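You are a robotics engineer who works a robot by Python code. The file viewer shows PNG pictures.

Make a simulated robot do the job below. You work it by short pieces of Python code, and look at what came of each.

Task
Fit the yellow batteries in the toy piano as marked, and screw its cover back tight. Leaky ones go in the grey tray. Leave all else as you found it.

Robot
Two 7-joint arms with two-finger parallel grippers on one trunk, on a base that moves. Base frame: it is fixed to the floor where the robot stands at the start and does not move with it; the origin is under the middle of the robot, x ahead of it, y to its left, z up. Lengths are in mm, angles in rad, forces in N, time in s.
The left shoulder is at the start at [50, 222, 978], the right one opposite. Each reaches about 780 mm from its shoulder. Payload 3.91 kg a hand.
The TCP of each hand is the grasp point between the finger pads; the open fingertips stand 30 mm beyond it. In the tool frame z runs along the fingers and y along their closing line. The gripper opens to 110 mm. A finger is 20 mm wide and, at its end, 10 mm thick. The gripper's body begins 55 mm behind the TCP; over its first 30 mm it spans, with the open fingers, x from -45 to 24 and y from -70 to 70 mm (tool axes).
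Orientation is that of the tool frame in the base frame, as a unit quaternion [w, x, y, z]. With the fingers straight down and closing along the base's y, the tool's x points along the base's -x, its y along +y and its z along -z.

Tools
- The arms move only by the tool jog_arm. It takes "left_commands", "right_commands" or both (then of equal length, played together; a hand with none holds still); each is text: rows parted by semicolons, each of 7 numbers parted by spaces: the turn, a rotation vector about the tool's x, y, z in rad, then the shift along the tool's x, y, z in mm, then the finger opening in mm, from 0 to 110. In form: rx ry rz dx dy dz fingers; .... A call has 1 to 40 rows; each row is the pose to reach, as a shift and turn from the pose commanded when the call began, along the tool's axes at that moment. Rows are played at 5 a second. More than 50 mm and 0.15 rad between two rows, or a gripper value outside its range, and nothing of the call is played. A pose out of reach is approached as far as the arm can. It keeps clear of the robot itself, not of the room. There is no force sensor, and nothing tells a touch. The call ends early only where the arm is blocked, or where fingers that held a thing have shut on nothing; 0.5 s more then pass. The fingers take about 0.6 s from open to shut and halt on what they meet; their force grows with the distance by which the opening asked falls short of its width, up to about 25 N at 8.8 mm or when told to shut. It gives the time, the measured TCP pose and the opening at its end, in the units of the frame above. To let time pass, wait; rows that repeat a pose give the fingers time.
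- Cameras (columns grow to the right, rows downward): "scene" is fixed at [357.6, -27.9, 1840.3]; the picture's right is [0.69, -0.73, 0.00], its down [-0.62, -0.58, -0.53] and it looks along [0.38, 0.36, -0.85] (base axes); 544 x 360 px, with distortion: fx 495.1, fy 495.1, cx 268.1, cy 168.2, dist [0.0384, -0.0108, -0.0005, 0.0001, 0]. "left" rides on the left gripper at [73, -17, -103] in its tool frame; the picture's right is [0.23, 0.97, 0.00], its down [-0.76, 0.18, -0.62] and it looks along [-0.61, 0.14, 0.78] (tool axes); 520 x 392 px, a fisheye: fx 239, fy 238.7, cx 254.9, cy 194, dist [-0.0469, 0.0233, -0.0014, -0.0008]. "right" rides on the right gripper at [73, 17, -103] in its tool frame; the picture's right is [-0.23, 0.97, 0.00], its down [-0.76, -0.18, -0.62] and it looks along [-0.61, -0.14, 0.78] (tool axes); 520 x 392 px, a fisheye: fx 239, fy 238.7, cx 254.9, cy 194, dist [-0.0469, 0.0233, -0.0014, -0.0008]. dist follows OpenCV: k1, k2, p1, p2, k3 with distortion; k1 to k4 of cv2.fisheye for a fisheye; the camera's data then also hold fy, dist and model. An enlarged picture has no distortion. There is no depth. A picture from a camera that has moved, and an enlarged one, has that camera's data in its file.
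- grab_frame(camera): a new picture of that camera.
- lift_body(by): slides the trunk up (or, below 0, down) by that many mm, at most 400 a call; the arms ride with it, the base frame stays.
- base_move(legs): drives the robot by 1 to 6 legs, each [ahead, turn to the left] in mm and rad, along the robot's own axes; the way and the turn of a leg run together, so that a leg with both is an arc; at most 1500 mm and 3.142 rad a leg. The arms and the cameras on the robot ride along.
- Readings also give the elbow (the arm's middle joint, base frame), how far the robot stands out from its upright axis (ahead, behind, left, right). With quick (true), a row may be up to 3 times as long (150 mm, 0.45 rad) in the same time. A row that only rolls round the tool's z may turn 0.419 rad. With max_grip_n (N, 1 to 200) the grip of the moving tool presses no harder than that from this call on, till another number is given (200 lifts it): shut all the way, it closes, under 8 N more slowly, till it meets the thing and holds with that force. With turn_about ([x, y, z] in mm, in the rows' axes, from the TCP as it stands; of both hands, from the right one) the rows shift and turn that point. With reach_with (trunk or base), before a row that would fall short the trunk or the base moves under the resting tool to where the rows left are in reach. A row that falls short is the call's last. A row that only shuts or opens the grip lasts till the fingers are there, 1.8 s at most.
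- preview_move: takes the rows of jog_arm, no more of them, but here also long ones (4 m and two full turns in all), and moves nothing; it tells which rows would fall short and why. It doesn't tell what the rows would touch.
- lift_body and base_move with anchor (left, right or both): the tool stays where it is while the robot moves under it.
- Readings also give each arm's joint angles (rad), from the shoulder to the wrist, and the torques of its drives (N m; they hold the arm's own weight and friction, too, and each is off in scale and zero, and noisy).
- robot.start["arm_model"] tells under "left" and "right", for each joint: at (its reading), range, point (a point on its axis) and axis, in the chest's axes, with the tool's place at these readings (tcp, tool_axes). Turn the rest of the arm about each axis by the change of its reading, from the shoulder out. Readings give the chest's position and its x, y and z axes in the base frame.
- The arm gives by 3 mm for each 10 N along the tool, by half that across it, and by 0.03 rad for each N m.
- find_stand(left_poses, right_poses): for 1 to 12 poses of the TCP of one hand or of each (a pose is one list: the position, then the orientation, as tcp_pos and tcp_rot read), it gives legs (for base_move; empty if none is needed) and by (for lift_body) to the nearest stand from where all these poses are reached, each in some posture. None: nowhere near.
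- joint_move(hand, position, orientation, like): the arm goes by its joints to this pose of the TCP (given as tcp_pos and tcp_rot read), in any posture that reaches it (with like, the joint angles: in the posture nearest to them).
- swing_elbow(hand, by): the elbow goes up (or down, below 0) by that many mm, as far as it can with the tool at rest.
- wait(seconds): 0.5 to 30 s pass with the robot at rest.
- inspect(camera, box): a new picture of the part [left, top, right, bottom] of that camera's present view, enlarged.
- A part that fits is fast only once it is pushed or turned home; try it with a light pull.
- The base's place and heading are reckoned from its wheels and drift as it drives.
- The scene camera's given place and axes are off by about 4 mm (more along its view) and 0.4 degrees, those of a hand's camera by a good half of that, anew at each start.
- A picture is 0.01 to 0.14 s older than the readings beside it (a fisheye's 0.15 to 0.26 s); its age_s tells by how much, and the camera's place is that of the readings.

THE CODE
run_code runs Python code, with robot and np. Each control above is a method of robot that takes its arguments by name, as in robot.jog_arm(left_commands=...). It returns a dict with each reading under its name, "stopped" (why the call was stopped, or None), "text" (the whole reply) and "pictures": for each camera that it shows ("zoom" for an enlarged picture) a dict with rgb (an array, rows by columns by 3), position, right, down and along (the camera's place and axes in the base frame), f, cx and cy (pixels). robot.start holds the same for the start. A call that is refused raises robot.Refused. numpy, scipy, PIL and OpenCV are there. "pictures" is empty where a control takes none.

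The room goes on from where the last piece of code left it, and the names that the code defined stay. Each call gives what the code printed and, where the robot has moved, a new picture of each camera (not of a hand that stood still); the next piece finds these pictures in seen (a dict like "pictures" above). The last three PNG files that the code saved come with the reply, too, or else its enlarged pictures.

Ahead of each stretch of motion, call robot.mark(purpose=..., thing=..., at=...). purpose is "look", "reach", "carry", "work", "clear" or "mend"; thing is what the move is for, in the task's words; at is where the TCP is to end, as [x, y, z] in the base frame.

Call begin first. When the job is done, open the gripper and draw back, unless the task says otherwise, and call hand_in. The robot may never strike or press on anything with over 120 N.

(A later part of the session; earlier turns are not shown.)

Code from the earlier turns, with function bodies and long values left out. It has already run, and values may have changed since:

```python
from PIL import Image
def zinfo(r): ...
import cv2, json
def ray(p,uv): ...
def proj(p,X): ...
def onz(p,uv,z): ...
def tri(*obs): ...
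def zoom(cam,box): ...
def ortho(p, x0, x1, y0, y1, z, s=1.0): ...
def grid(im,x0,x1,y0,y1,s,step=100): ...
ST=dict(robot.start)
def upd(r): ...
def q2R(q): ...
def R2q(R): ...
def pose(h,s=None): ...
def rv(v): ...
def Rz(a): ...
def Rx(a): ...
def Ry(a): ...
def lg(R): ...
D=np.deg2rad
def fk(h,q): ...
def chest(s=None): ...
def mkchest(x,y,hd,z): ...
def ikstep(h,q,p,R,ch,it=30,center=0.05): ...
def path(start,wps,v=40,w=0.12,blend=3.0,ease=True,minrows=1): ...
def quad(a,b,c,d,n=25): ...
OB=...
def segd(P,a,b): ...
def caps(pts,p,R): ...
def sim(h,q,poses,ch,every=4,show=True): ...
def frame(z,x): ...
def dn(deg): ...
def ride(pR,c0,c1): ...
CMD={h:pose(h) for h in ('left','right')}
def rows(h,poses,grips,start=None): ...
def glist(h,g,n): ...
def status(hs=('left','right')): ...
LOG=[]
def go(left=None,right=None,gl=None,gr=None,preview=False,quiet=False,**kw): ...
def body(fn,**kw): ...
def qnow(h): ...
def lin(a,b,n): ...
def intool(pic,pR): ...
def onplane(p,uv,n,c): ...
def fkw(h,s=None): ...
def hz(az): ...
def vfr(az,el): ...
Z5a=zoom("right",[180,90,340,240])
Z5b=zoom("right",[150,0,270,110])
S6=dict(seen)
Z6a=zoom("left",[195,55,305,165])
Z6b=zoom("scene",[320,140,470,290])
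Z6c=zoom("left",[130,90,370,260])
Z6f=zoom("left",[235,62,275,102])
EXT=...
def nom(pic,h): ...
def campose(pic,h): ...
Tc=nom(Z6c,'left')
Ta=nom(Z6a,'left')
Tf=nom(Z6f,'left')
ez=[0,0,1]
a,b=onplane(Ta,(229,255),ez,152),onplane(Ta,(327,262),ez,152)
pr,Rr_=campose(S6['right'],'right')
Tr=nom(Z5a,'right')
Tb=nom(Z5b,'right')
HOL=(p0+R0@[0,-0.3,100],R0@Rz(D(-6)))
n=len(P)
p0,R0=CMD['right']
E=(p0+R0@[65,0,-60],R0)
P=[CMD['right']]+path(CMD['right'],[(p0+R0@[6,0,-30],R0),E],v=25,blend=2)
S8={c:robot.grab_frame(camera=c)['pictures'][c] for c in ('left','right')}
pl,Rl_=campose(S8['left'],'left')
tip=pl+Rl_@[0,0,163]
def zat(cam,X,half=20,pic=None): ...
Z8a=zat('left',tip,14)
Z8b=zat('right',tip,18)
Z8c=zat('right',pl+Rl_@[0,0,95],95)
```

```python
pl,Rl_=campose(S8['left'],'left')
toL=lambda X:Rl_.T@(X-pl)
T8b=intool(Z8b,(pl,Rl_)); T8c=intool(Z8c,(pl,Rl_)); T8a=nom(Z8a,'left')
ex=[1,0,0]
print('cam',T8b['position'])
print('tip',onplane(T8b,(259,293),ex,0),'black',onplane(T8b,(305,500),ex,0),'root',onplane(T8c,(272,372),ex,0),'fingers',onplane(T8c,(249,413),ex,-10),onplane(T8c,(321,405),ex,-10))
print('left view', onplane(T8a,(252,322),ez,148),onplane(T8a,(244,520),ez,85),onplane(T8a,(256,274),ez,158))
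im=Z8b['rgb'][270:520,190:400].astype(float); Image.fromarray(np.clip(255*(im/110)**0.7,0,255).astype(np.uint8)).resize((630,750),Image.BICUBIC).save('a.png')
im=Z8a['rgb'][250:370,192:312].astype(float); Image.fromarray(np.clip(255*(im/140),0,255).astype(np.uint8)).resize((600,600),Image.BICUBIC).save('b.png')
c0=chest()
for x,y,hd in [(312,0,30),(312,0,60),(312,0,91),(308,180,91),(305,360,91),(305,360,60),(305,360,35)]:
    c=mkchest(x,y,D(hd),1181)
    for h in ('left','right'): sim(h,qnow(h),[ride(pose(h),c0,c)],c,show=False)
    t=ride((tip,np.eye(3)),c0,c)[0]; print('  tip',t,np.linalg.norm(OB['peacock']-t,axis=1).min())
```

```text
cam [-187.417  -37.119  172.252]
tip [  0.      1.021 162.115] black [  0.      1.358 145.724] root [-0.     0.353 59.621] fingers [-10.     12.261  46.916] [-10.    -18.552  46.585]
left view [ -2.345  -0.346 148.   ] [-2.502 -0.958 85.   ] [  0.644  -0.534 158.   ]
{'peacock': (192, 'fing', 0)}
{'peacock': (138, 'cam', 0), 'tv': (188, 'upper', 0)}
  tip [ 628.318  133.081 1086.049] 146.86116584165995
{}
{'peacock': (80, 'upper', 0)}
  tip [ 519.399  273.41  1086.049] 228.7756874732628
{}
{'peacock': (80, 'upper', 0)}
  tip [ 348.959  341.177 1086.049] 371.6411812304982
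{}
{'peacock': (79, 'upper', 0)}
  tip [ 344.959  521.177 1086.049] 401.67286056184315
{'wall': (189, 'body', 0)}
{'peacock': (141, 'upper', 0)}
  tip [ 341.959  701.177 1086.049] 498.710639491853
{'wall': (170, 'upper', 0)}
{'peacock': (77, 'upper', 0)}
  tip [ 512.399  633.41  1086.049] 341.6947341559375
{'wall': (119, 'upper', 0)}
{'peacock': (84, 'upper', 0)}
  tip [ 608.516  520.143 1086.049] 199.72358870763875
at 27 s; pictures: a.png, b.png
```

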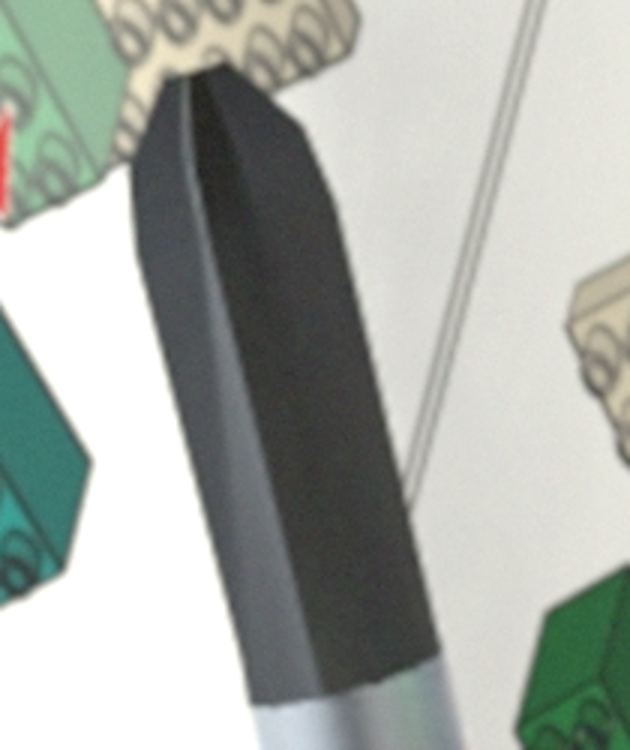

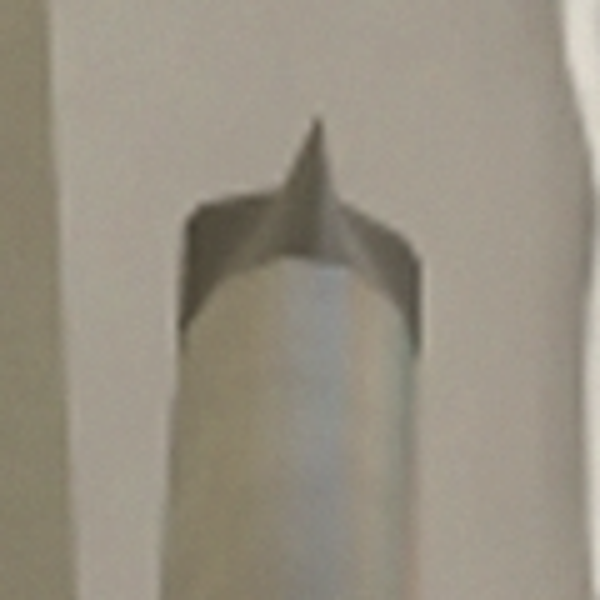

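```python
f_=lambda u,v:onplane(T8a,(192+u/5-0.4,250+v/5-0.4),ez,156.5)
a,b,c=f_(190,213),f_(416,252),f_(317,116); m=(a+b)/2
print(a,b,c,m,np.degrees(np.arctan2(-(b-a)[0],(b-a)[1])),np.degrees(np.arctan2((c-m)[1],(c-m)[0])))
robot.mark(purpose="carry",thing="screwdriver",at=[705,575,1020])
r=body(robot.base_move,legs=[[0,D(91)],[357,0],[0,D(-56)]])
status()
```

```text
[ -1.906  -3.437 156.5  ] [ -1.53    2.467 156.5  ] [  1.174  -0.787 156.5  ] [ -1.718  -0.485 156.5  ] -3.6402773685908287 -5.958696657922821
left tcp [ 602.   587.6 1216. ] cmd-meas [0.864 1.005 0.22 ] rot [-0.001  0.003 -0.   ] grip 32.3 
   q [2.032, 0.717, -1.518, 1.798, 2.389, -1.33, -0.572] elb [327.7, 832.6, 1286.4] 
   tq [10.55, -1.36, 5.74, -2.09, 0.47, 0.53, 0.09]
right tcp [ 640.9  464.3 1178.9] cmd-meas [ 1.836  5.049 -0.599] rot [-0.     0.     0.001] grip 64.5 
   q [1.627, 1.056, -1.126, 2.309, 1.93, -1.037, 0.01] elb [749.6, 63.7, 1199.4] 
   tq [8.66, -0.72, 4.64, -1.97, -0.03, 0.74, -0.03]
t 35.3 base [315.8, 351.4, 0.552] chest [319.1, 353.1, 1180.9] stopped None
at 35 s; pictures: scene, right, left
```

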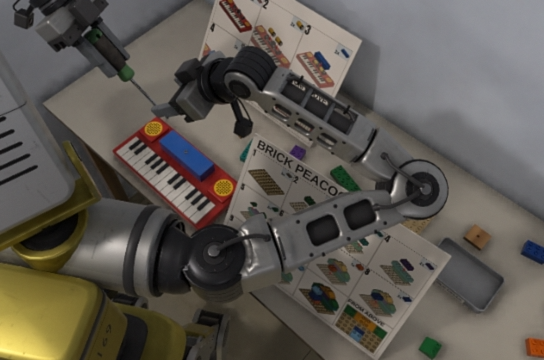

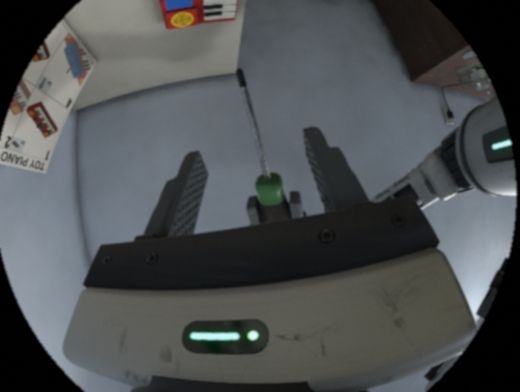

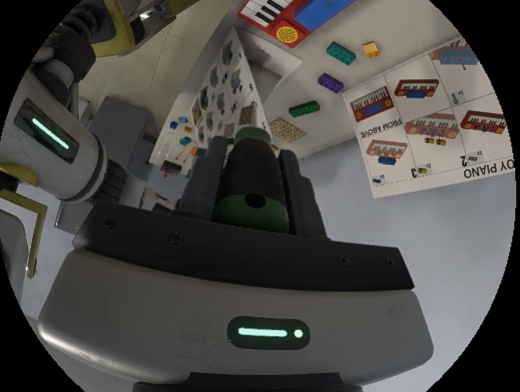

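```python
S9=dict(seen); ST9=dict(ST)
Z9a=zoom("left",[280,0,360,50])
Z9b=zoom("right",[150,0,240,45])
Z9c=zoom("scene",[20,0,260,160])
```

```text
at 35 s; pictures: 086_zoom.png, 087_zoom.png, 088_zoom.png
```

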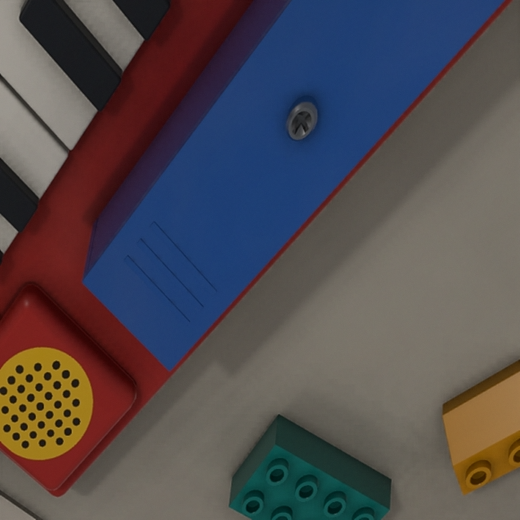

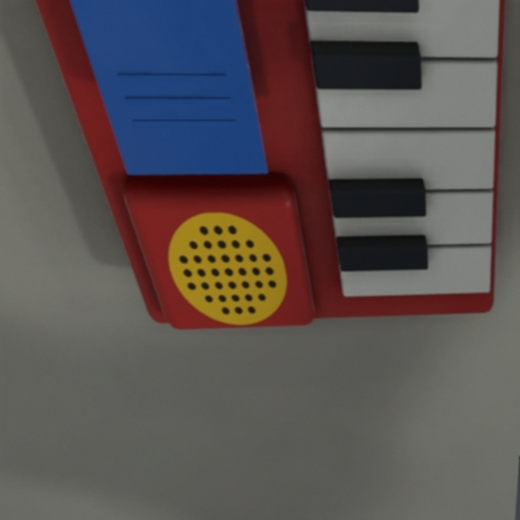

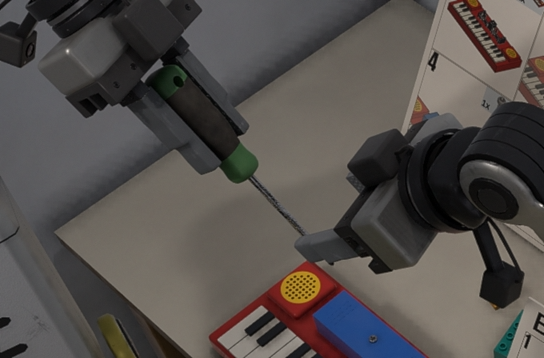

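```python
for z in (830,836,842):
    a,b=onz(Z9a,(83,282),z),onz(Z9a,(170,372),z); c,d=onz(Z9b,(269,173),z),onz(Z9b,(127,175),z)
    print(z,'screw',onz(Z9a,(303,123),z+3),a,b,c,d,np.linalg.norm(a-b),np.linalg.norm(c-d),np.linalg.norm(a-c), 'edge',onz(Z9a,(505,0),z))
print('sheet',onz(S9['left'],(234,27),777),onz(S9['left'],(304,61),777))
chA=chest()
SC=onz(Z9a,(303,123),839)
im=ortho(Z9a,SC[0]-10,SC[0]+10,SC[1]-10,SC[1]+10,839,25); Image.fromarray(np.clip(im*1.8,0,255).astype(np.uint8)).save('a.png')
for az in (100,20,-40):
    P4=path(CMD['left'],[(SC+[-20,10,290],dn((az+100)/2)),(SC+[0,0,185],dn(az))]); print(az); sim('left',qnow('left'),P4,chA,every=30)
for az,el,dist in [(40,40,100),(55,45,100),(65,50,100)]:
    Rw=vfr(az,el); W=(SC-Rw@[25,0,dist],Rw); print(az,el,W[0],'cam',W[0]+Rw@EXT['right'][0])
    P5=path(CMD['right'],[(W[0]+[-15,-10,120],Rw),W]); sim('right',qnow('right'),P5,chA,every=5)
```

```text
830 screw [693.189 558.85  833.   ] [670.013 484.411 830.   ] [716.694 484.458 830.   ] [664.287 641.062 830.   ] [711.84 641.85 830.  ] 46.68153596437082 47.559520159133235 156.75508681283497 edge [715.551 607.121 830.   ]
836 screw [691.099 560.729 839.   ] [668.262 487.318 836.   ] [714.29  487.364 836.   ] [664.229 636.045 836.   ] [710.993 636.821 836.   ] 46.02819046451957 46.769713569167 148.78212341325172 edge [713.162 608.311 836.   ]
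842 screw [689.009 562.607 845.   ] [666.511 490.225 842.   ] [711.886 490.27  842.   ] [664.172 631.029 842.   ] [710.145 631.792 842.   ] 45.37484496466831 45.9799069792009 140.82387994027886 edge [710.774 609.5   842.   ]
sheet [595.811 350.302 777.   ] [786.043 376.089 777.   ]
100
0 [ 605.  588. 1214.] [ 2.01  0.7  -1.49  1.79  2.36 -1.36 -0.56] err 0.0 0.000 elb [ 335.  833. 1284.]
11 [ 691.  561. 1024.] [ 1.79  0.17 -1.73  1.54  1.79 -1.46 -0.62] err 0.0 0.000 elb [ 474.  749. 1242.]
{'peacock': (144, 'body', 11), 'wall': (127, 'upper', 0)}
20
0 [ 604.  588. 1215.] [ 2.    0.7  -1.48  1.78  2.37 -1.36 -0.57] err 0.0 0.000 elb [ 335.  833. 1283.]
18 [ 691.  561. 1024.] [ 1.73  0.18 -1.66  1.54  1.73 -1.52 -2.  ] err 0.0 0.000 elb [ 475.  752. 1226.]
{'peacock': (98, 'body', 18), 'wall': (127, 'upper', 0)}
-40
0 [ 604.  588. 1215.] [ 2.    0.71 -1.48  1.78  2.37 -1.36 -0.58] err 0.0 0.000 elb [ 334.  834. 1283.]
26 [ 691.  561. 1024.] [ 1.66  0.2  -1.58  1.56  1.66 -1.58 -3.  ] err 6.0 0.041 elb [ 473.  758. 1208.]
{'peacock': (109, 'cam', 26), 'wall': (127, 'upper', 0)}
40 40 [644.727 521.818 922.43 ] cam [537.411 453.961 932.716]
0 [ 643.  470. 1176.] [ 1.62  1.04 -1.13  2.31  1.89 -1.03  0.05] err 0.0 0.000 elb [ 750.   68. 1198.]
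5 [ 637.  489. 1117.] [ 1.66  0.88 -1.35  2.51  1.15 -1.15  0.99] err 8.6 0.016 elb [ 767.  115. 1204.]
6 [ 636.  493. 1103.] [ 1.68  0.78 -1.43  2.51  1.03 -1.25  1.18] err 13.8 0.024 elb [ 772.  143. 1208.]
7 [ 634.  497. 1089.] [ 1.7   0.68 -1.51  2.51  0.92 -1.37  1.38] err 15.3 0.025 elb [ 775.  174. 1213.]
8 [ 633.  501. 1076.] [ 1.7   0.57 -1.58  2.51  0.83 -1.5   1.57] err 12.6 0.020 elb [ 775.  206. 1214.]
9 [ 632.  506. 1062.] [ 1.69  0.47 -1.64  2.51  0.76 -1.63  1.74] err 5.7 0.009 elb [ 772.  234. 1211.]
10 [ 632.  510. 1043.] [ 1.66  0.4  -1.71  2.5   0.7  -1.72  1.87] err 0.0 0.000 elb [ 769.  256. 1202.]
15 [645. 522. 922.] [ 1.38  0.35 -1.98  2.29  0.29 -1.66  1.95] err 0.0 0.000 elb [ 761.  266. 1118.]
{'peacock': (1, 'upper', 15)}
55 45 [660.681 517.286 927.388] cam [575.373 425.093 948.602]
0 [ 643.  470. 1175.] [ 1.62  1.04 -1.14  2.31  1.89 -1.03  0.04] err 0.0 0.000 elb [ 750.   68. 1198.]
5 [ 644.  491. 1103.] [ 1.61  0.89 -1.36  2.51  1.15 -1.15  0.95] err 0.0 0.000 elb [ 766.  112. 1193.]
6 [ 645.  496. 1087.] [ 1.6   0.81 -1.41  2.51  1.02 -1.26  1.13] err 2.6 0.005 elb [ 772.  136. 1190.]
7 [ 645.  501. 1070.] [ 1.58  0.72 -1.47  2.51  0.9  -1.37  1.29] err 2.1 0.003 elb [ 776.  162. 1185.]
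10 [654. 513. 984.] [ 1.39  0.61 -1.69  2.43  0.52 -1.45  1.49] err 0.0 0.000 elb [ 773.  192. 1133.]
13 [661. 517. 927.] [ 1.24  0.62 -1.76  2.33  0.32 -1.36  1.47] err 0.0 0.000 elb [ 764.  184. 1094.]
{'peacock': (-22, 'upper', 13)}
65 50 [672.028 519.829 931.674] cam [605.007 416.328 963.653]
0 [ 643.  470. 1175.] [ 1.62  1.04 -1.14  2.31  1.89 -1.03  0.04] err 0.0 0.000 elb [ 751.   69. 1198.]
5 [ 652.  496. 1094.] [ 1.61  0.87 -1.38  2.44  1.22 -1.15  0.85] err 0.0 0.000 elb [ 768.  118. 1193.]
10 [669. 518. 956.] [ 1.32  0.7  -1.65  2.33  0.62 -1.22  1.19] err 0.0 0.000 elb [ 770.  162. 1120.]
12 [672. 520. 932.] [ 1.25  0.7  -1.66  2.28  0.55 -1.18  1.18] err 0.0 0.000 elb [ 765.  161. 1103.]
{'peacock': (-13, 'upper', 12)}
at 35 s; pictures: a.png
```

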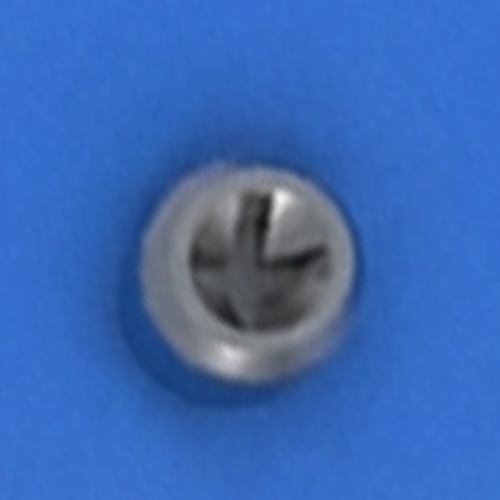

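```python
OB0={k:v.copy() for k,v in OB.items()}
def setframe(ref_now,ref_world,ang):
    for k in OB0: OB[k]=(OB0[k]-[*ref_world,0])@Rz(ang).T+[*ref_now,0]
setframe((691,561),(700,572),D(0.7))
def segseg(a,b,c,d):
    return segd(np.array([a+(b-a)*t for t in np.linspace(0,1,12)]),c,d)
def both(PL,PR,ch,ql=None,qr=None):
    ql=qnow('left') if ql is None else ql; qr=qnow('right') if qr is None else qr
    n=max(len(PL),len(PR)); out=[]
    for i in range(n):
        pl,Rl=PL[min(i,len(PL)-1)]; pr,Rr=PR[min(i,len(PR)-1)]
        ql,_,_,a=ikstep('left',ql,pl,Rl,ch,it=14); qr,_,_,b=ikstep('right',qr,pr,Rr,ch,it=14)
        A=caps(a,pl,Rl)+[('shaft',pl,pl+Rl@[0,0,180],4)]; B=caps(b,pr,Rr)
        out.append(min((round(segseg(x[1],x[2],y[1],y[2])-x[3]-y[3]),x[0],y[0],i) for x in A for y in B))
    print('arm-arm',min(out),out[-1])
chA2=(chA[0]+[0,0,45],chA[1])
sL=ride(CMD['left'],chA,chA2); sR=ride(pose('right'),chA,chA2)
for az,el in [(45,62),(55,65),(35,62)]:
    Rw=vfr(az,el); W=(SC-Rw@[-90,-20,130],Rw); print(az,el,W[0],'cam',W[0]+Rw@EXT['right'][0])
    P5=path(sR,[(np.array([610,420,1090]),vfr((az+105)/2,el)),W],v=32); q5=sim('right',qnow('right'),P5,chA2,every=5)
    P4=path(sL,[(SC+[-5,15,300],dn(95)),(SC+[0,0,215],dn(60))]); q4=sim('left',qnow('left'),P4,chA2,every=30)
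    both(P4,P5,chA2)
    both([(SC+[0,0,156],dn(a)) for a in range(60,275,10)],[W],chA2,q4,q5)
```

```text
45 62 [577.611 475.525 911.531] cam [485.821 407.776 968.203]
0 [ 640.  463. 1220.] [ 1.63  1.06 -1.13  2.33  1.91 -1.04  0.04] err 0.0 0.000 elb [ 748.   62. 1243.]
4 [ 622.  438. 1144.] [ 1.67  1.02 -1.31  2.51  1.58 -1.18  0.59] err 8.2 0.017 elb [ 753.   75. 1248.]
5 [ 617.  430. 1121.] [ 1.71  0.96 -1.4   2.51  1.51 -1.23  0.74] err 17.8 0.037 elb [ 759.   92. 1254.]
6 [ 612.  427. 1097.] [ 1.73  0.88 -1.52  2.51  1.42 -1.25  0.9 ] err 24.7 0.051 elb [ 765.  113. 1260.]
7 [ 607.  428. 1070.] [ 1.74  0.79 -1.65  2.51  1.29 -1.26  1.09] err 28.0 0.056 elb [ 771.  141. 1262.]
8 [ 601.  435. 1042.] [ 1.71  0.68 -1.77  2.51  1.12 -1.28  1.31] err 26.4 0.049 elb [ 775.  172. 1256.]
9 [ 596.  444. 1013.] [ 1.64  0.58 -1.86  2.51  0.93 -1.33  1.52] err 19.3 0.032 elb [ 777.  202. 1239.]
10 [591. 453. 984.] [ 1.55  0.51 -1.93  2.51  0.77 -1.41  1.69] err 6.6 0.010 elb [ 775.  224. 1212.]
14 [578. 476. 912.] [ 1.26  0.36 -1.97  2.33  0.54 -1.57  1.88] err 0.0 0.000 elb [ 754.  259. 1132.]
{'peacock': (15, 'upper', 14)}
0 [ 605.  588. 1258.] [ 2.    0.7  -1.49  1.78  2.36 -1.36 -0.56] err 0.0 0.000 elb [ 336.  833. 1329.]
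13 [ 691.  561. 1054.] [ 1.73  0.18 -1.7   1.54  1.73 -1.47 -1.3 ] err 0.0 0.000 elb [ 476.  751. 1269.]
{'peacock': (131, 'body', 13), 'wall': (113, 'upper', 0)}
arm-arm (41, 'shaft', 'fing', 0) (101, 'shaft', 'fing', 14)
arm-arm (56, 'body', 'body', 6) (66, 'cam', 'fore', 21)
55 65 [596.419 460.379 918.784] cam [519.577 380.277 981.283]
0 [ 640.  463. 1220.] [ 1.63  1.06 -1.13  2.33  1.91 -1.04  0.04] err 0.0 0.000 elb [ 748.   63. 1243.]
4 [ 621.  436. 1137.] [ 1.67  1.   -1.32  2.51  1.6  -1.21  0.57] err 4.9 0.010 elb [ 755.   80. 1248.]
5 [ 615.  428. 1112.] [ 1.69  0.94 -1.41  2.51  1.53 -1.26  0.71] err 13.0 0.027 elb [ 761.   98. 1251.]
6 [ 611.  426. 1085.] [ 1.69  0.87 -1.52  2.51  1.43 -1.28  0.85] err 18.2 0.038 elb [ 767.  118. 1252.]
7 [ 607.  428. 1056.] [ 1.67  0.8  -1.64  2.51  1.28 -1.28  1.01] err 19.7 0.039 elb [ 772.  139. 1246.]
8 [ 605.  435. 1026.] [ 1.61  0.73 -1.75  2.51  1.09 -1.28  1.19] err 16.6 0.030 elb [ 776.  160. 1233.]
9 [602. 442. 995.] [ 1.53  0.67 -1.83  2.51  0.91 -1.32  1.35] err 8.8 0.014 elb [ 776.  177. 1211.]
10 [600. 450. 965.] [ 1.43  0.62 -1.88  2.5   0.75 -1.38  1.47] err 0.0 0.000 elb [ 774.  189. 1183.]
13 [596. 460. 919.] [ 1.25  0.55 -1.9   2.38  0.58 -1.44  1.57] err 0.0 0.000 elb [ 763.  205. 1136.]
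{'peacock': (20, 'upper', 13)}
0 [ 605.  588. 1258.] [ 2.    0.7  -1.49  1.78  2.36 -1.36 -0.56] err 0.0 0.000 elb [ 336.  833. 1329.]
13 [ 691.  561. 1054.] [ 1.73  0.18 -1.7   1.54  1.73 -1.47 -1.3 ] err 0.0 0.000 elb [ 476.  751. 1269.]
{'peacock': (131, 'body', 13), 'wall': (113, 'upper', 0)}
arm-arm (41, 'shaft', 'fing', 0) (93, 'fing', 'body', 13)
arm-arm (44, 'body', 'body', 7) (59, 'cam', 'wrist', 21)
35 62 [564.54  496.526 911.531] cam [462.38  445.746 968.203]
0 [ 640.  463. 1220.] [ 1.63  1.06 -1.13  2.33  1.91 -1.04  0.04] err 0.0 0.000 elb [ 748.   62. 1243.]
4 [ 624.  441. 1152.] [ 1.68  1.02 -1.29  2.51  1.58 -1.17  0.61] err 6.7 0.014 elb [ 752.   73. 1250.]
5 [ 620.  434. 1132.] [ 1.72  0.97 -1.37  2.51  1.52 -1.22  0.75] err 16.2 0.034 elb [ 758.   89. 1256.]
6 [ 615.  428. 1111.] [ 1.76  0.9  -1.48  2.51  1.46 -1.26  0.91] err 23.5 0.049 elb [ 763.  108. 1265.]
7 [ 609.  427. 1088.] [ 1.79  0.8  -1.6   2.51  1.37 -1.28  1.1 ] err 27.8 0.057 elb [ 768.  135. 1273.]
8 [ 603.  433. 1063.] [ 1.78  0.68 -1.72  2.51  1.23 -1.3   1.33] err 27.7 0.054 elb [ 773.  170. 1274.]
9 [ 596.  443. 1035.] [ 1.74  0.56 -1.82  2.51  1.06 -1.34  1.57] err 21.7 0.039 elb [ 774.  208. 1265.]
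10 [ 589.  455. 1008.] [ 1.66  0.45 -1.89  2.51  0.91 -1.42  1.78] err 9.8 0.016 elb [ 773.  240. 1244.]
15 [565. 497. 912.] [ 1.3   0.18 -1.98  2.23  0.66 -1.64  2.11] err 0.0 0.000 elb [ 739.  309. 1140.]
{'peacock': (24, 'upper', 15)}
0 [ 605.  588. 1258.] [ 2.    0.7  -1.49  1.78  2.36 -1.36 -0.56] err 0.0 0.000 elb [ 336.  833. 1329.]
13 [ 691.  561. 1054.] [ 1.73  0.18 -1.7   1.54  1.73 -1.47 -1.3 ] err 0.0 0.000 elb [ 476.  751. 1269.]
{'peacock': (131, 'body', 13), 'wall': (113, 'upper', 0)}
arm-arm (41, 'shaft', 'fing', 0) (90, 'body', 'fore', 15)
arm-arm (38, 'cam', 'fore', 16) (42, 'cam', 'fore', 21)
at 35 s; pictures: none, as the robot has not moved
```

```python
WAITR=(np.array([690,335,1140.]),vfr(92,72))
P5=path(pose('right'),[WAITR],v=30); q5=sim('right',qnow('right'),P5,chA,every=5)
P4=path(CMD['left'],[(SC+[-5,15,300],dn(100)),(SC+[0,0,205],dn(86))]); q4=sim('left',qnow('left'),P4,chA,every=30)
both(P4,P5,chA)
both([(SC+[0,0,156],dn(a)) for a in list(range(80,-10,-10))+list(range(0,275,10))],[WAITR],chA,q4,q5)
sim('left',q4,[(SC+[0,0,156],dn(a)) for a in list(range(80,-10,-10))+list(range(0,275,10))],chA,every=9)
for c in (chA,chA2):
    P6=path(WAITR,[((690,500,1080),dn(-89)),((691,561,960),dn(-89)),((691,561,845),dn(-89)),((691,525,835),dn(-89))]); sim('right',q5,P6,c,every=5)
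go(left=P4,right=P5,preview=True)
```

```text
0 [ 642.  461. 1178.] [ 1.63  1.06 -1.12  2.31  1.94 -1.06  0.02] err 0.0 0.000 elb [ 747.   61. 1199.]
5 [ 678.  366. 1149.] [ 1.73  1.22 -1.14  2.33  2.   -1.49  0.1 ] err 0.0 0.000 elb [ 722.   21. 1208.]
8 [ 690.  335. 1140.] [ 1.77  1.26 -1.18  2.33  2.   -1.62  0.11] err 0.0 0.000 elb [ 715.   11. 1210.]
{'peacock': (66, 'fing', 8)}
0 [ 605.  588. 1214.] [ 2.01  0.7  -1.49  1.78  2.36 -1.36 -0.56] err 0.0 0.000 elb [ 336.  832. 1284.]
10 [ 691.  561. 1044.] [ 1.82  0.18 -1.7   1.53  1.82 -1.5  -0.87] err 0.0 0.000 elb [ 472.  748. 1250.]
{'peacock': (149, 'body', 10), 'wall': (113, 'upper', 0)}
arm-arm (45, 'shaft', 'fing', 0) (137, 'body', 'fing', 10)
arm-arm (81, 'cam', 'fing', 34) (84, 'cam', 'fing', 36)
0 [691. 561. 995.] [ 1.73  0.17 -1.75  1.55  1.73 -1.43 -0.95] err 0.0 0.000 elb [ 477.  750. 1223.]
9 [691. 561. 995.] [ 1.66  0.18 -1.67  1.55  1.66 -1.49 -2.34] err 0.0 0.000 elb [ 477.  753. 1206.]
18 [691. 561. 995.] [ 1.68  0.18 -1.7   1.55  1.69 -1.47 -0.77] err 0.0 0.000 elb [ 477.  752. 1212.]
27 [691. 561. 995.] [ 1.7   0.18 -1.71  1.55  1.7  -1.45  0.8 ] err 0.0 0.000 elb [ 477.  752. 1216.]
36 [691. 561. 995.] [ 1.71  0.17 -1.73  1.55  1.71 -1.44  2.37] err 0.0 0.000 elb [ 477.  751. 1220.]
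{'peacock': (97, 'body', 6), 'wall': (193, 'upper', 8)}
0 [ 690.  341. 1138.] [ 1.78  1.23 -1.2   2.32  1.98 -1.62  0.13] err 0.0 0.000 elb [ 720.   18. 1212.]
5 [ 690.  492. 1073.] [ 1.77  0.55 -1.53  1.9   1.77 -1.63  0.34] err 0.0 0.000 elb [ 772.  211. 1235.]
10 [691. 561. 903.] [ 1.49  0.29 -1.76  1.61  1.48 -1.36  0.3 ] err 0.0 0.000 elb [ 760.  287. 1154.]
14 [691. 525. 835.] [ 1.34  0.38 -1.8   1.66  1.32 -1.28  0.31] err 0.0 0.000 elb [ 761.  259. 1112.]
{'peacock': (-29, 'fore', 14)}
0 [ 690.  341. 1138.] [ 1.67  1.28 -1.26  2.4   1.86 -1.52  0.11] err 0.0 0.000 elb [ 714.    7. 1242.]
5 [ 690.  492. 1073.] [ 1.66  0.55 -1.55  1.94  1.66 -1.58  0.35] err 0.0 0.000 elb [ 776.  211. 1250.]
10 [691. 561. 903.] [ 1.38  0.28 -1.76  1.55  1.38 -1.33  0.28] err 0.0 0.000 elb [ 754.  289. 1166.]
14 [691. 525. 835.] [ 1.22  0.35 -1.79  1.56  1.23 -1.24  0.27] err 0.0 0.000 elb [ 751.  260. 1124.]
{'peacock': (-20, 'fore', 14)}
11 rows: every row is in reach
at 35 s; pictures: scene
```

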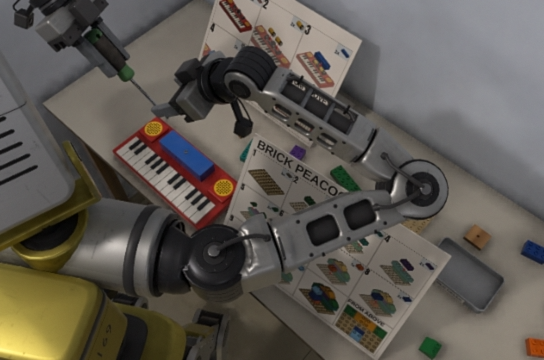

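```python
CMD['right']=pose('right') if False else CMD['right']
robot.mark(purpose="reach",thing="cover screw",at=(SC+[0,0,156]).tolist())
r=go(left=P4,right=P5)
def snap(*cams): return {c:robot.grab_frame(camera=c)['pictures'][c] for c in cams}
S10=snap('left','right'); ST10=dict(ST)
Z10a=zat('left',SC,36,S10['left']); Z10b=zat('left',SC,85,S10['left']); Z10c=zoom("scene",[140,100,230,190])
```

```text
left tcp [ 692.   560.5 1042.2] cmd-meas [-0.901  0.229  1.8  ] rot [-0.003  0.003 -0.   ] grip 32.3 
   q [1.894, 0.155, -1.805, 1.525, 1.899, -1.412, -0.892] elb [468.5, 741.9, 1271.6] 
   tq [12.64, 1.55, 5.73, -1.3, 0.03, 0.03, 0.09]
right tcp [ 688.4  330.1 1142.1] cmd-meas [ 1.6  4.9 -2.1] rot [-0.001  0.005  0.001] grip 64.5 
   q [1.733, 1.276, -1.131, 2.337, 2.002, -1.637, 0.108] elb [707.8, 6.9, 1204.3] 
   tq [6.17, -1.65, 4.23, -2.15, 0.03, 0.38, -0.1]
t 37.9 base [315.8, 351.4, 0.552] chest [319.1, 353.3, 1181.3] stopped None
at 38 s; pictures: scene, right, left, 094_zoom.png, 095_zoom.png, 096_zoom.png
```

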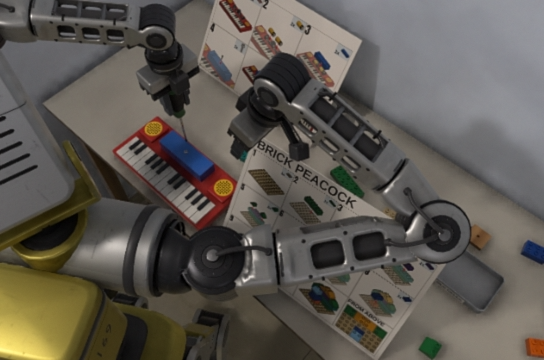

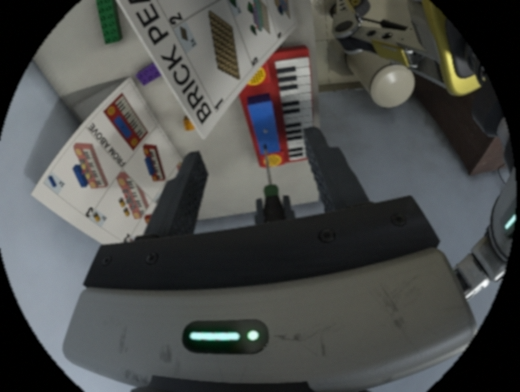

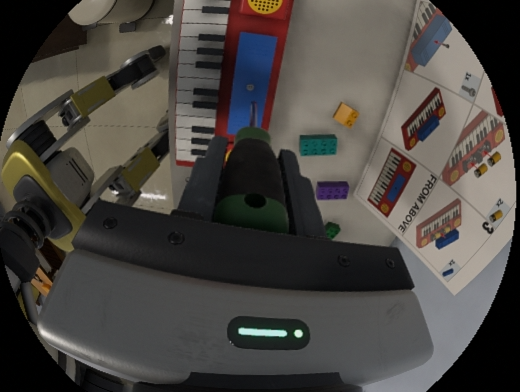

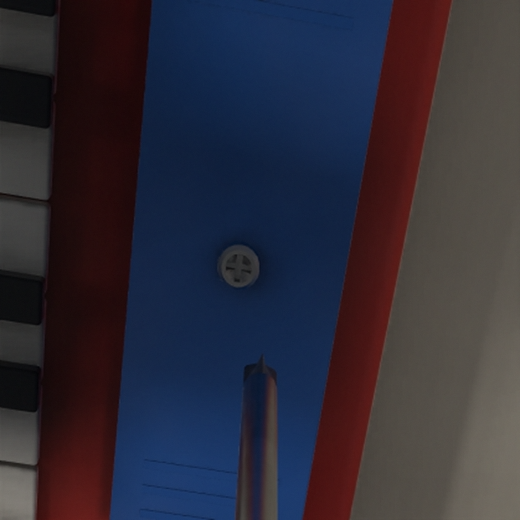

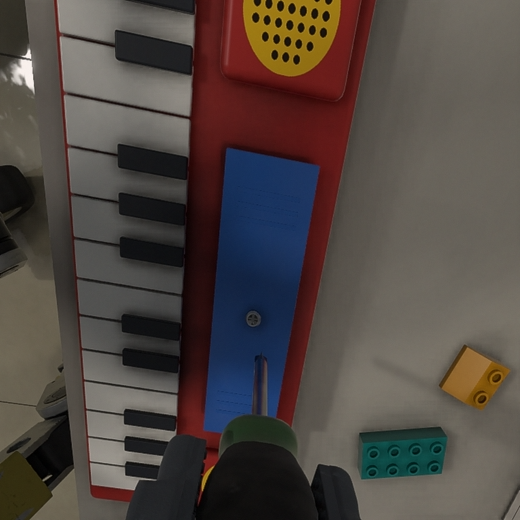

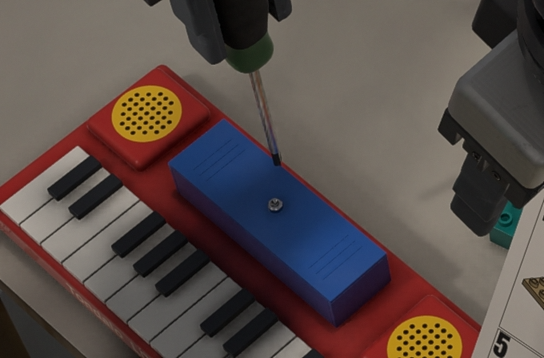

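```python
def crop(pic,uv,half=60,k=5,gain=None,name=None,marks=()):
    u,v=int(round(uv[0])),int(round(uv[1])); im=np.pad(pic['rgb'],((half,half),(half,half),(0,0)))[v:v+2*half,u:u+2*half].astype(float)
    g=gain or 235/np.percentile(im,99.5); im=np.clip(im*g,0,255).astype(np.uint8)
    im=cv2.resize(im,None,fx=k,fy=k,interpolation=cv2.INTER_CUBIC)
    o={a:b for a,b in pic.items() if a!='rgb'}; o['rgb']=im; o['f']=pic['f']*k
    o['cx']=(pic['cx']-(u-half)+0.5)*k-0.5; o['cy']=(pic['cy']-(v-half)+0.5)*k-0.5
    if name:
        im=im.copy()
        for X in marks:
            a=proj(o,X); cv2.drawMarker(im,(int(round(a[0])),int(round(a[1]))),(255,0,255),cv2.MARKER_CROSS,12,1)
        Image.fromarray(im).save(name)
    return o
Z10r=zat('right',SC+[0,0,20],20,S10['right'])
C10r=crop(Z10r,proj(Z10r,SC+[0,0,20]),100,3,name='a.png')
C10s=crop(Z10c,(275,185),50,6,name='b.png')
C10l=crop(Z10a,(248,315),80,5,name='c.png')
```

```text
at 38 s; pictures: a.png, b.png, c.png
```

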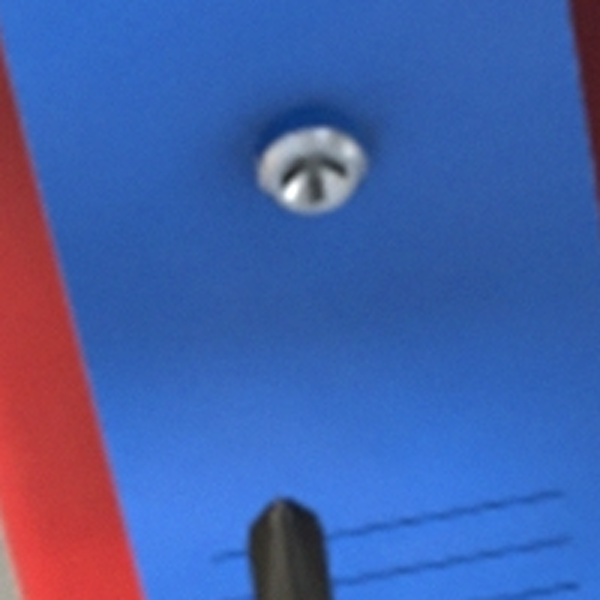

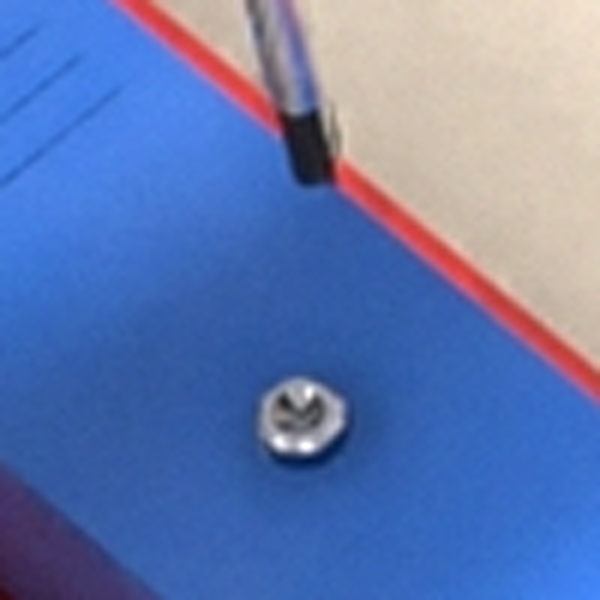

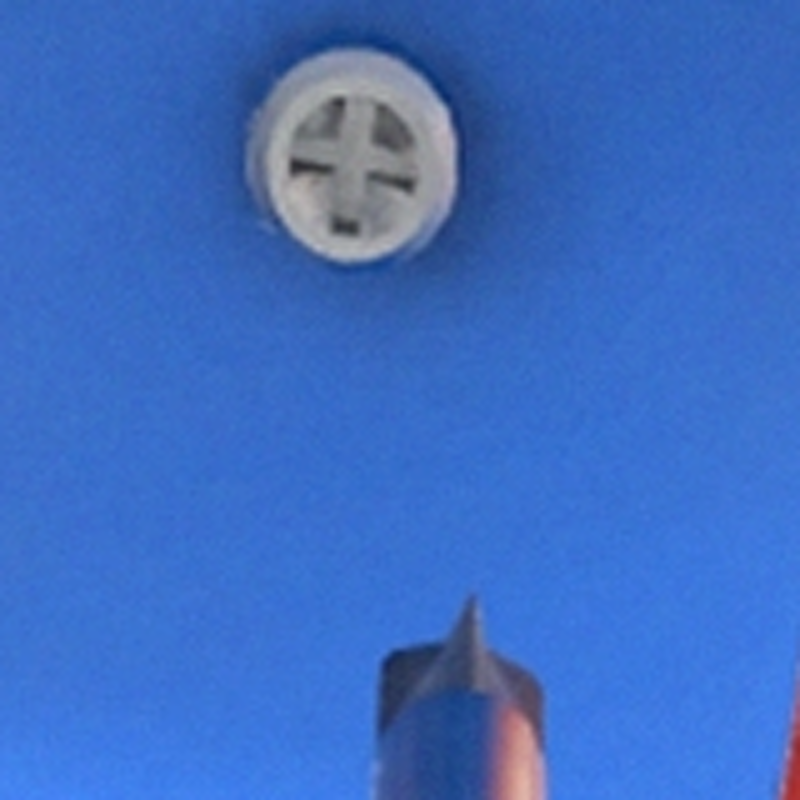

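```python
s,e=tri((C10l,(353,166)),(C10r,(312,178))); print('screw',s,e)
t,e=tri((C10l,(462,677)),(C10r,(286,532))); print('shoulder',t,e,'d',t-s)
pl,Rl_=campose(S10['left'],'left'); print('hand',pl,lg(Rl_@CMD['left'][1].T),'shoulder in tool',Rl_.T@(t-pl))
print('tip end',onplane(C10r,(282,498),[0,1,0],t[1]))
print('screw 2 left views',tri((C10l,(353,166)),(Z9a,(303,123))))
def azim(p,a,b,z): 
    d=onz(p,b,z)-onz(p,a,z); return np.degrees(np.arctan2(d[1],d[0]))
print('cross',azim(C10l,(291,171),(414,192),s[2]),azim(C10l,(345,235),(362,97),s[2]),'blades',azim(C10l,(386,663),(539,690),t[2]))
print('cover',[onz(Z10b,u,s[2]-3.5) for u in [(226,148),(319,165),(203,430)]])
# scene check: shift the scene camera so that it agrees on the screw
def shifted(pic,uv,X):
    o,d=ray(pic,uv); q=dict(pic); Y=o+d*(X[2]-o[2])/d[2]; q['position']=np.array(pic['position'])+(X-Y); return q
print('scene tip',onz(shifted(C10s,(300,410),s),(313,170),t[2])-s)
```

```text
screw [687.208 564.08  841.248] [1.64, 1.64]
shoulder [692.805 557.649 887.626] [1.5, 1.5] d [ 5.597 -6.431 46.378]
hand [ 691.696  559.526 1044.542] [ 0.001 -0.003  0.001] shoulder in tool [ -2.013   0.841 156.917]
tip end [694.287 557.649 883.932]
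screw 2 left views (array([685.103, 566.908, 856.559]), [0.68, 0.68])
cross 0.12562153068727036 90.82697427285426 blades -0.5729018234786496
cover [array([661.919, 636.405, 837.748]), array([707.478, 637.265, 837.748]), array([663.189, 491.413, 837.748])]
scene tip [ 3.583 -7.704 46.378]
at 38 s; pictures: none, as the robot has not moved
```

```python
TIP=np.array([-1.5,0.8,160.5])
def tp(X,az): R=dn(az); return (np.array(X,float)-R@TIP,R)
def ctip(): return CMD['left'][0]+CMD['left'][1]@TIP
HEAD=ctip()-[5.4,-6.3,42.5]; print(HEAD)
P=path(CMD['left'],[tp(HEAD+[0,0,7],-3)],w=0.3,blend=2)
P=path(CMD['left'],[tp(HEAD+[0,0,7],-3)],w=0.14,blend=2)
r=go(left=P)
SCR=s.copy()
def look3(X=None,dz=5,hl=70,hr=70):
    X=SCR if X is None else X
    S=snap('left','right')
    zl=zat('left',X+[0,0,dz],30,S['left']); zr=zat('right',X+[0,0,dz],30,S['right']); zs=zoom("scene",[145,120,235,180])
    cl=crop(zl,proj(zl,X+[0,0,dz]),hl,4,name='l.png'); cr=crop(zr,proj(zr,X+[0,0,dz]),hr,4,name='r.png')
    cs=crop(zs,proj(zs,onz(C10s,(300,410),840))+[0,-dz],45,6,name='s.png')
    return dict(S=S,l=cl,r=cr,s=cs,zl=zl,zr=zr,zs=zs,st=dict(ST),cmd=CMD['left'])
V11=look3()
```

```text
[686.393 565.476 841.   ]
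left tcp [ 688.1  566.1 1007.7] cmd-meas [-0.167  0.097  0.8  ] rot [-0.002  0.    -0.   ] grip 32.3 
   q [1.759, 0.19, -1.749, 1.559, 1.761, -1.435, -2.412] elb [472.5, 752.0, 1235.0] 
   tq [12.78, 0.01, 6.2, -0.84, -0.01, -0.01, 0.06]
t 41.0 base [315.8, 351.4, 0.552] chest [319.1, 353.2, 1180.7] stopped None
at 41 s; pictures: scene, left, l.png, r.png, s.png
```

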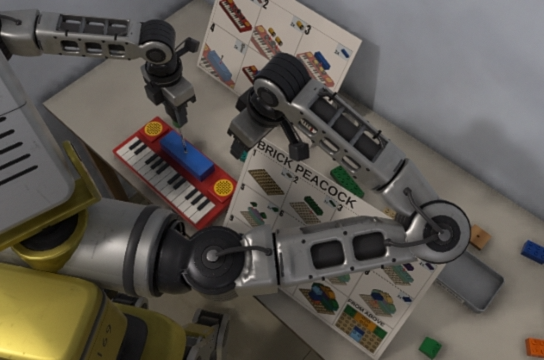

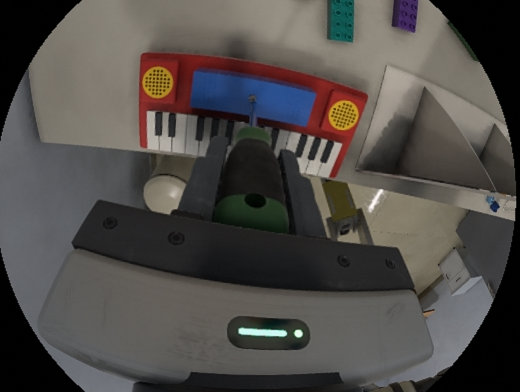

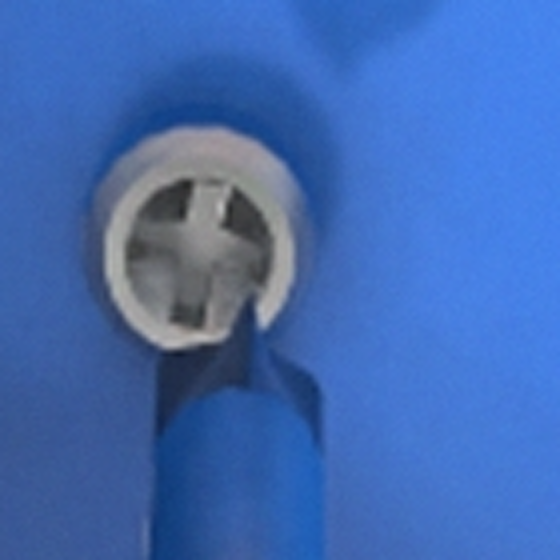

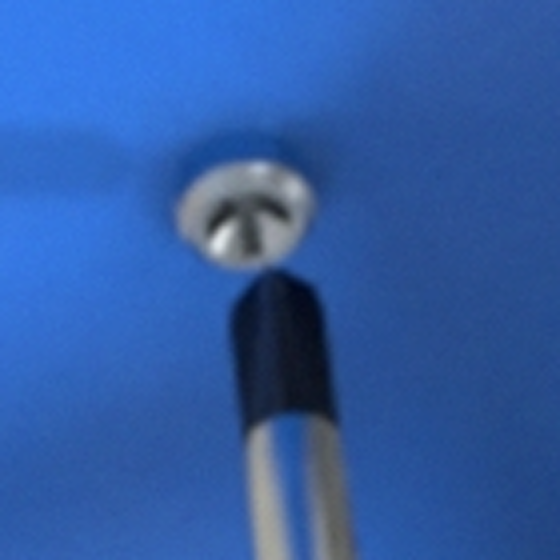

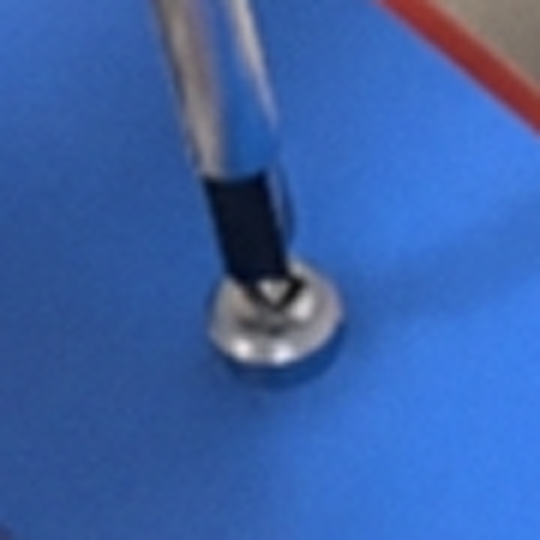

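```python
V=V11
s,e=tri((V['l'],(200,255)),(V['r'],(247,224))); print('screw',s,e)
t,e=tri((V['l'],(240,368)),(V['r'],(278,305))); print('shoulder',t,e,'d',t-s)
pl,Rl_=campose(V['S']['left'],'left'); print('hand',pl,lg(Rl_@CMD['left'][1].T),'shoulder in tool',Rl_.T@(t-pl))
print('tip end',onplane(V['r'],(273,267),[0,1,0],t[1])-s)
print('cross',azim(V['l'],(186,329),(214,180),s[2]),azim(V['l'],(127,242),(274,268),s[2]),'blades',azim(V['l'],(160,353),(320,382),t[2]))
print('scene tip',onz(shifted(V['s'],(275,302),s),(258,271),t[2])-s)
print('screw 3 left views',tri((C10l,(353,166)),(Z9a,(303,123)),(V['l'],(200,255))))
SH_RAY=ray(nom(V['l'],'left'),(240,368)); print(onplane(nom(V['l'],'left'),(240,368),ez,156.5))
```

```text
screw [687.376 566.402 839.006] [1.8, 1.8]
shoulder [686.186 564.675 848.896] [1.63, 1.63] d [-1.191 -1.727  9.89 ]
hand [ 687.375  564.522 1009.857] [-0.    -0.001 -0.   ] shoulder in tool [ -1.299  -0.125 160.96 ]
tip end [ 0.307 -1.727  5.335]
cross -1.3893266242644664 -89.50509385578209 blades -89.82917062139629
scene tip [-2.552 -3.251  9.89 ]
screw 3 left views (array([686.995, 565.918, 849.956]), [1.6, 1.68, 2.12])
[ -1.648  -0.813 156.5  ]
at 41 s; pictures: none, as the robot has not moved
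```

```python
TIP=np.array([-1.0,1.2,160.5])
HEAD=ctip()+[1.3,1.8,-5.8]; print(HEAD)
SCR=s.copy()
P=[tp(HEAD+[0,0,z],-3) for z in (3,0.5,-2,-4.5,-6.5)]
r=go(left=P)
V12=look3(); print(campose(V12['S']['left'],'left')[0])
```

```text
[688.171 566.851 842.2  ]
left tcp [689.9 567.3 999.7] cmd-meas [-0.667  0.697 -3.5  ] rot [ 0.002 -0.004 -0.   ] grip 32.3 
   q [1.74, 0.187, -1.758, 1.545, 1.747, -1.426, -2.421] elb [471.6, 754.7, 1228.6] 
   tq [10.61, -0.5, 4.36, -0.67, -0.24, 0.28, 0.05]
t 42.3 base [315.8, 351.4, 0.552] chest [319.4, 351.5, 1182.4] stopped None
[688.963 567.421 999.353]
at 42 s; pictures: scene, left, l.png, r.png, s.png
```

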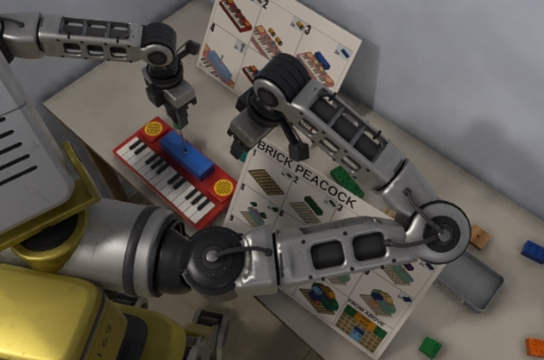

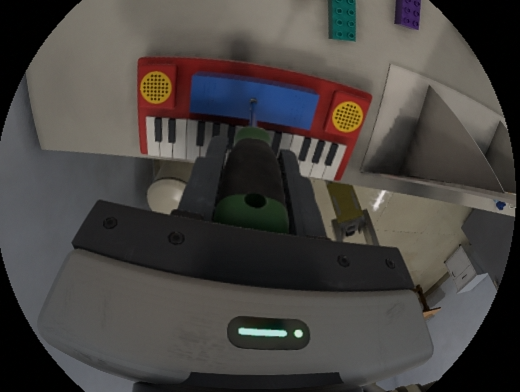

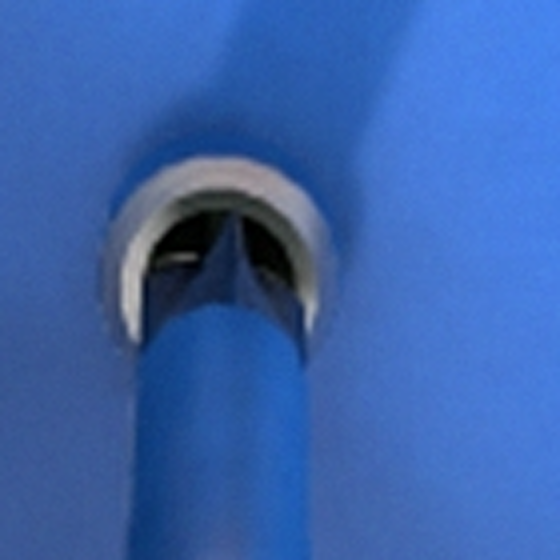

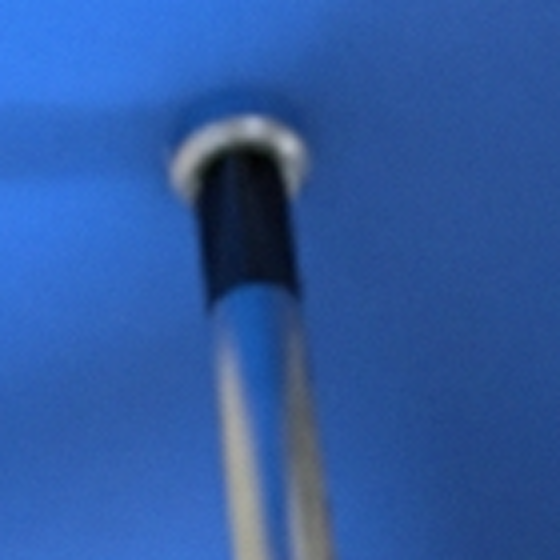

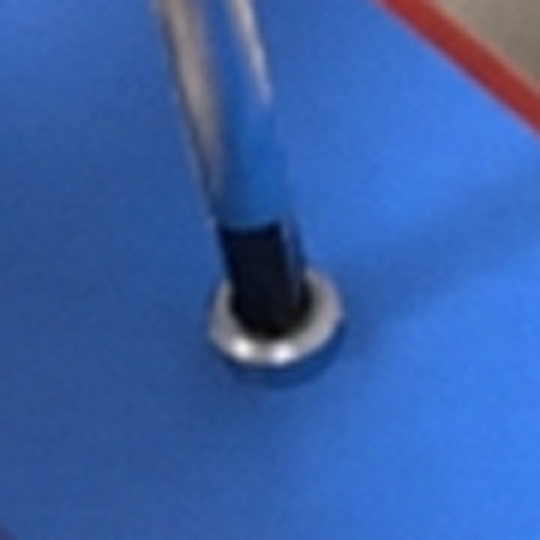

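```python
AZ=-3.0
def spin(daz,dz=0.0,step=0.38,g=0,ramp=True,quiet=False):
    """turn the left tool about the tip by daz degrees (anticlockwise from above > 0), sinking by dz"""
    global AZ
    tot=-D(daz); n=int(np.ceil(abs(tot)/step))+(1 if ramp else 0)
    w=np.ones(n); 
    if ramp and n>2: w[0]=w[-1]=0.5
    f=np.cumsum(w)/w.sum()
    txt="; ".join("0 0 %.5f 0 0 %.3f %.1f"%(tot*k,dz*k,g) for k in f)
    X=ctip()+[0,0,-dz]
    r=upd(robot.jog_arm(left_commands=txt,turn_about=TIP.tolist()))
    LOG.append({k:v for k,v in r.items() if k!='pictures'})
    AZ+=daz; CMD['left']=tp(X,AZ)
    if r['stopped']: print(r['text'])
    if not quiet: status(['left'])
    return r
robot.mark(purpose="work",thing="cover screw",at=CMD['left'][0].tolist())
P=[tp(HEAD+[0,0,-8.3],a) for a in (-3,1,8,16,24,32,40)]
r=go(left=P); AZ=40.0
V13=look3(); print(campose(V13['S']['left'],'left')[0])
```

```text
left tcp [688.4 566.6 999. ] cmd-meas [-0.234  1.813 -4.6  ] rot [0.001 0.009 0.002] grip 32.2 
   q [1.785, 0.188, -1.813, 1.567, 1.782, -1.367, -1.669] elb [472.6, 751.7, 1242.3] 
   tq [8.86, 0.05, 2.8, 0.01, 0.23, 0.11, 0.1]
t 44.1 base [315.8, 351.4, 0.552] chest [317.6, 353.3, 1182.8] stopped None
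[ 688.47   567.631 1000.524]
at 44 s; pictures: scene, left, l.png, r.png, s.png
```

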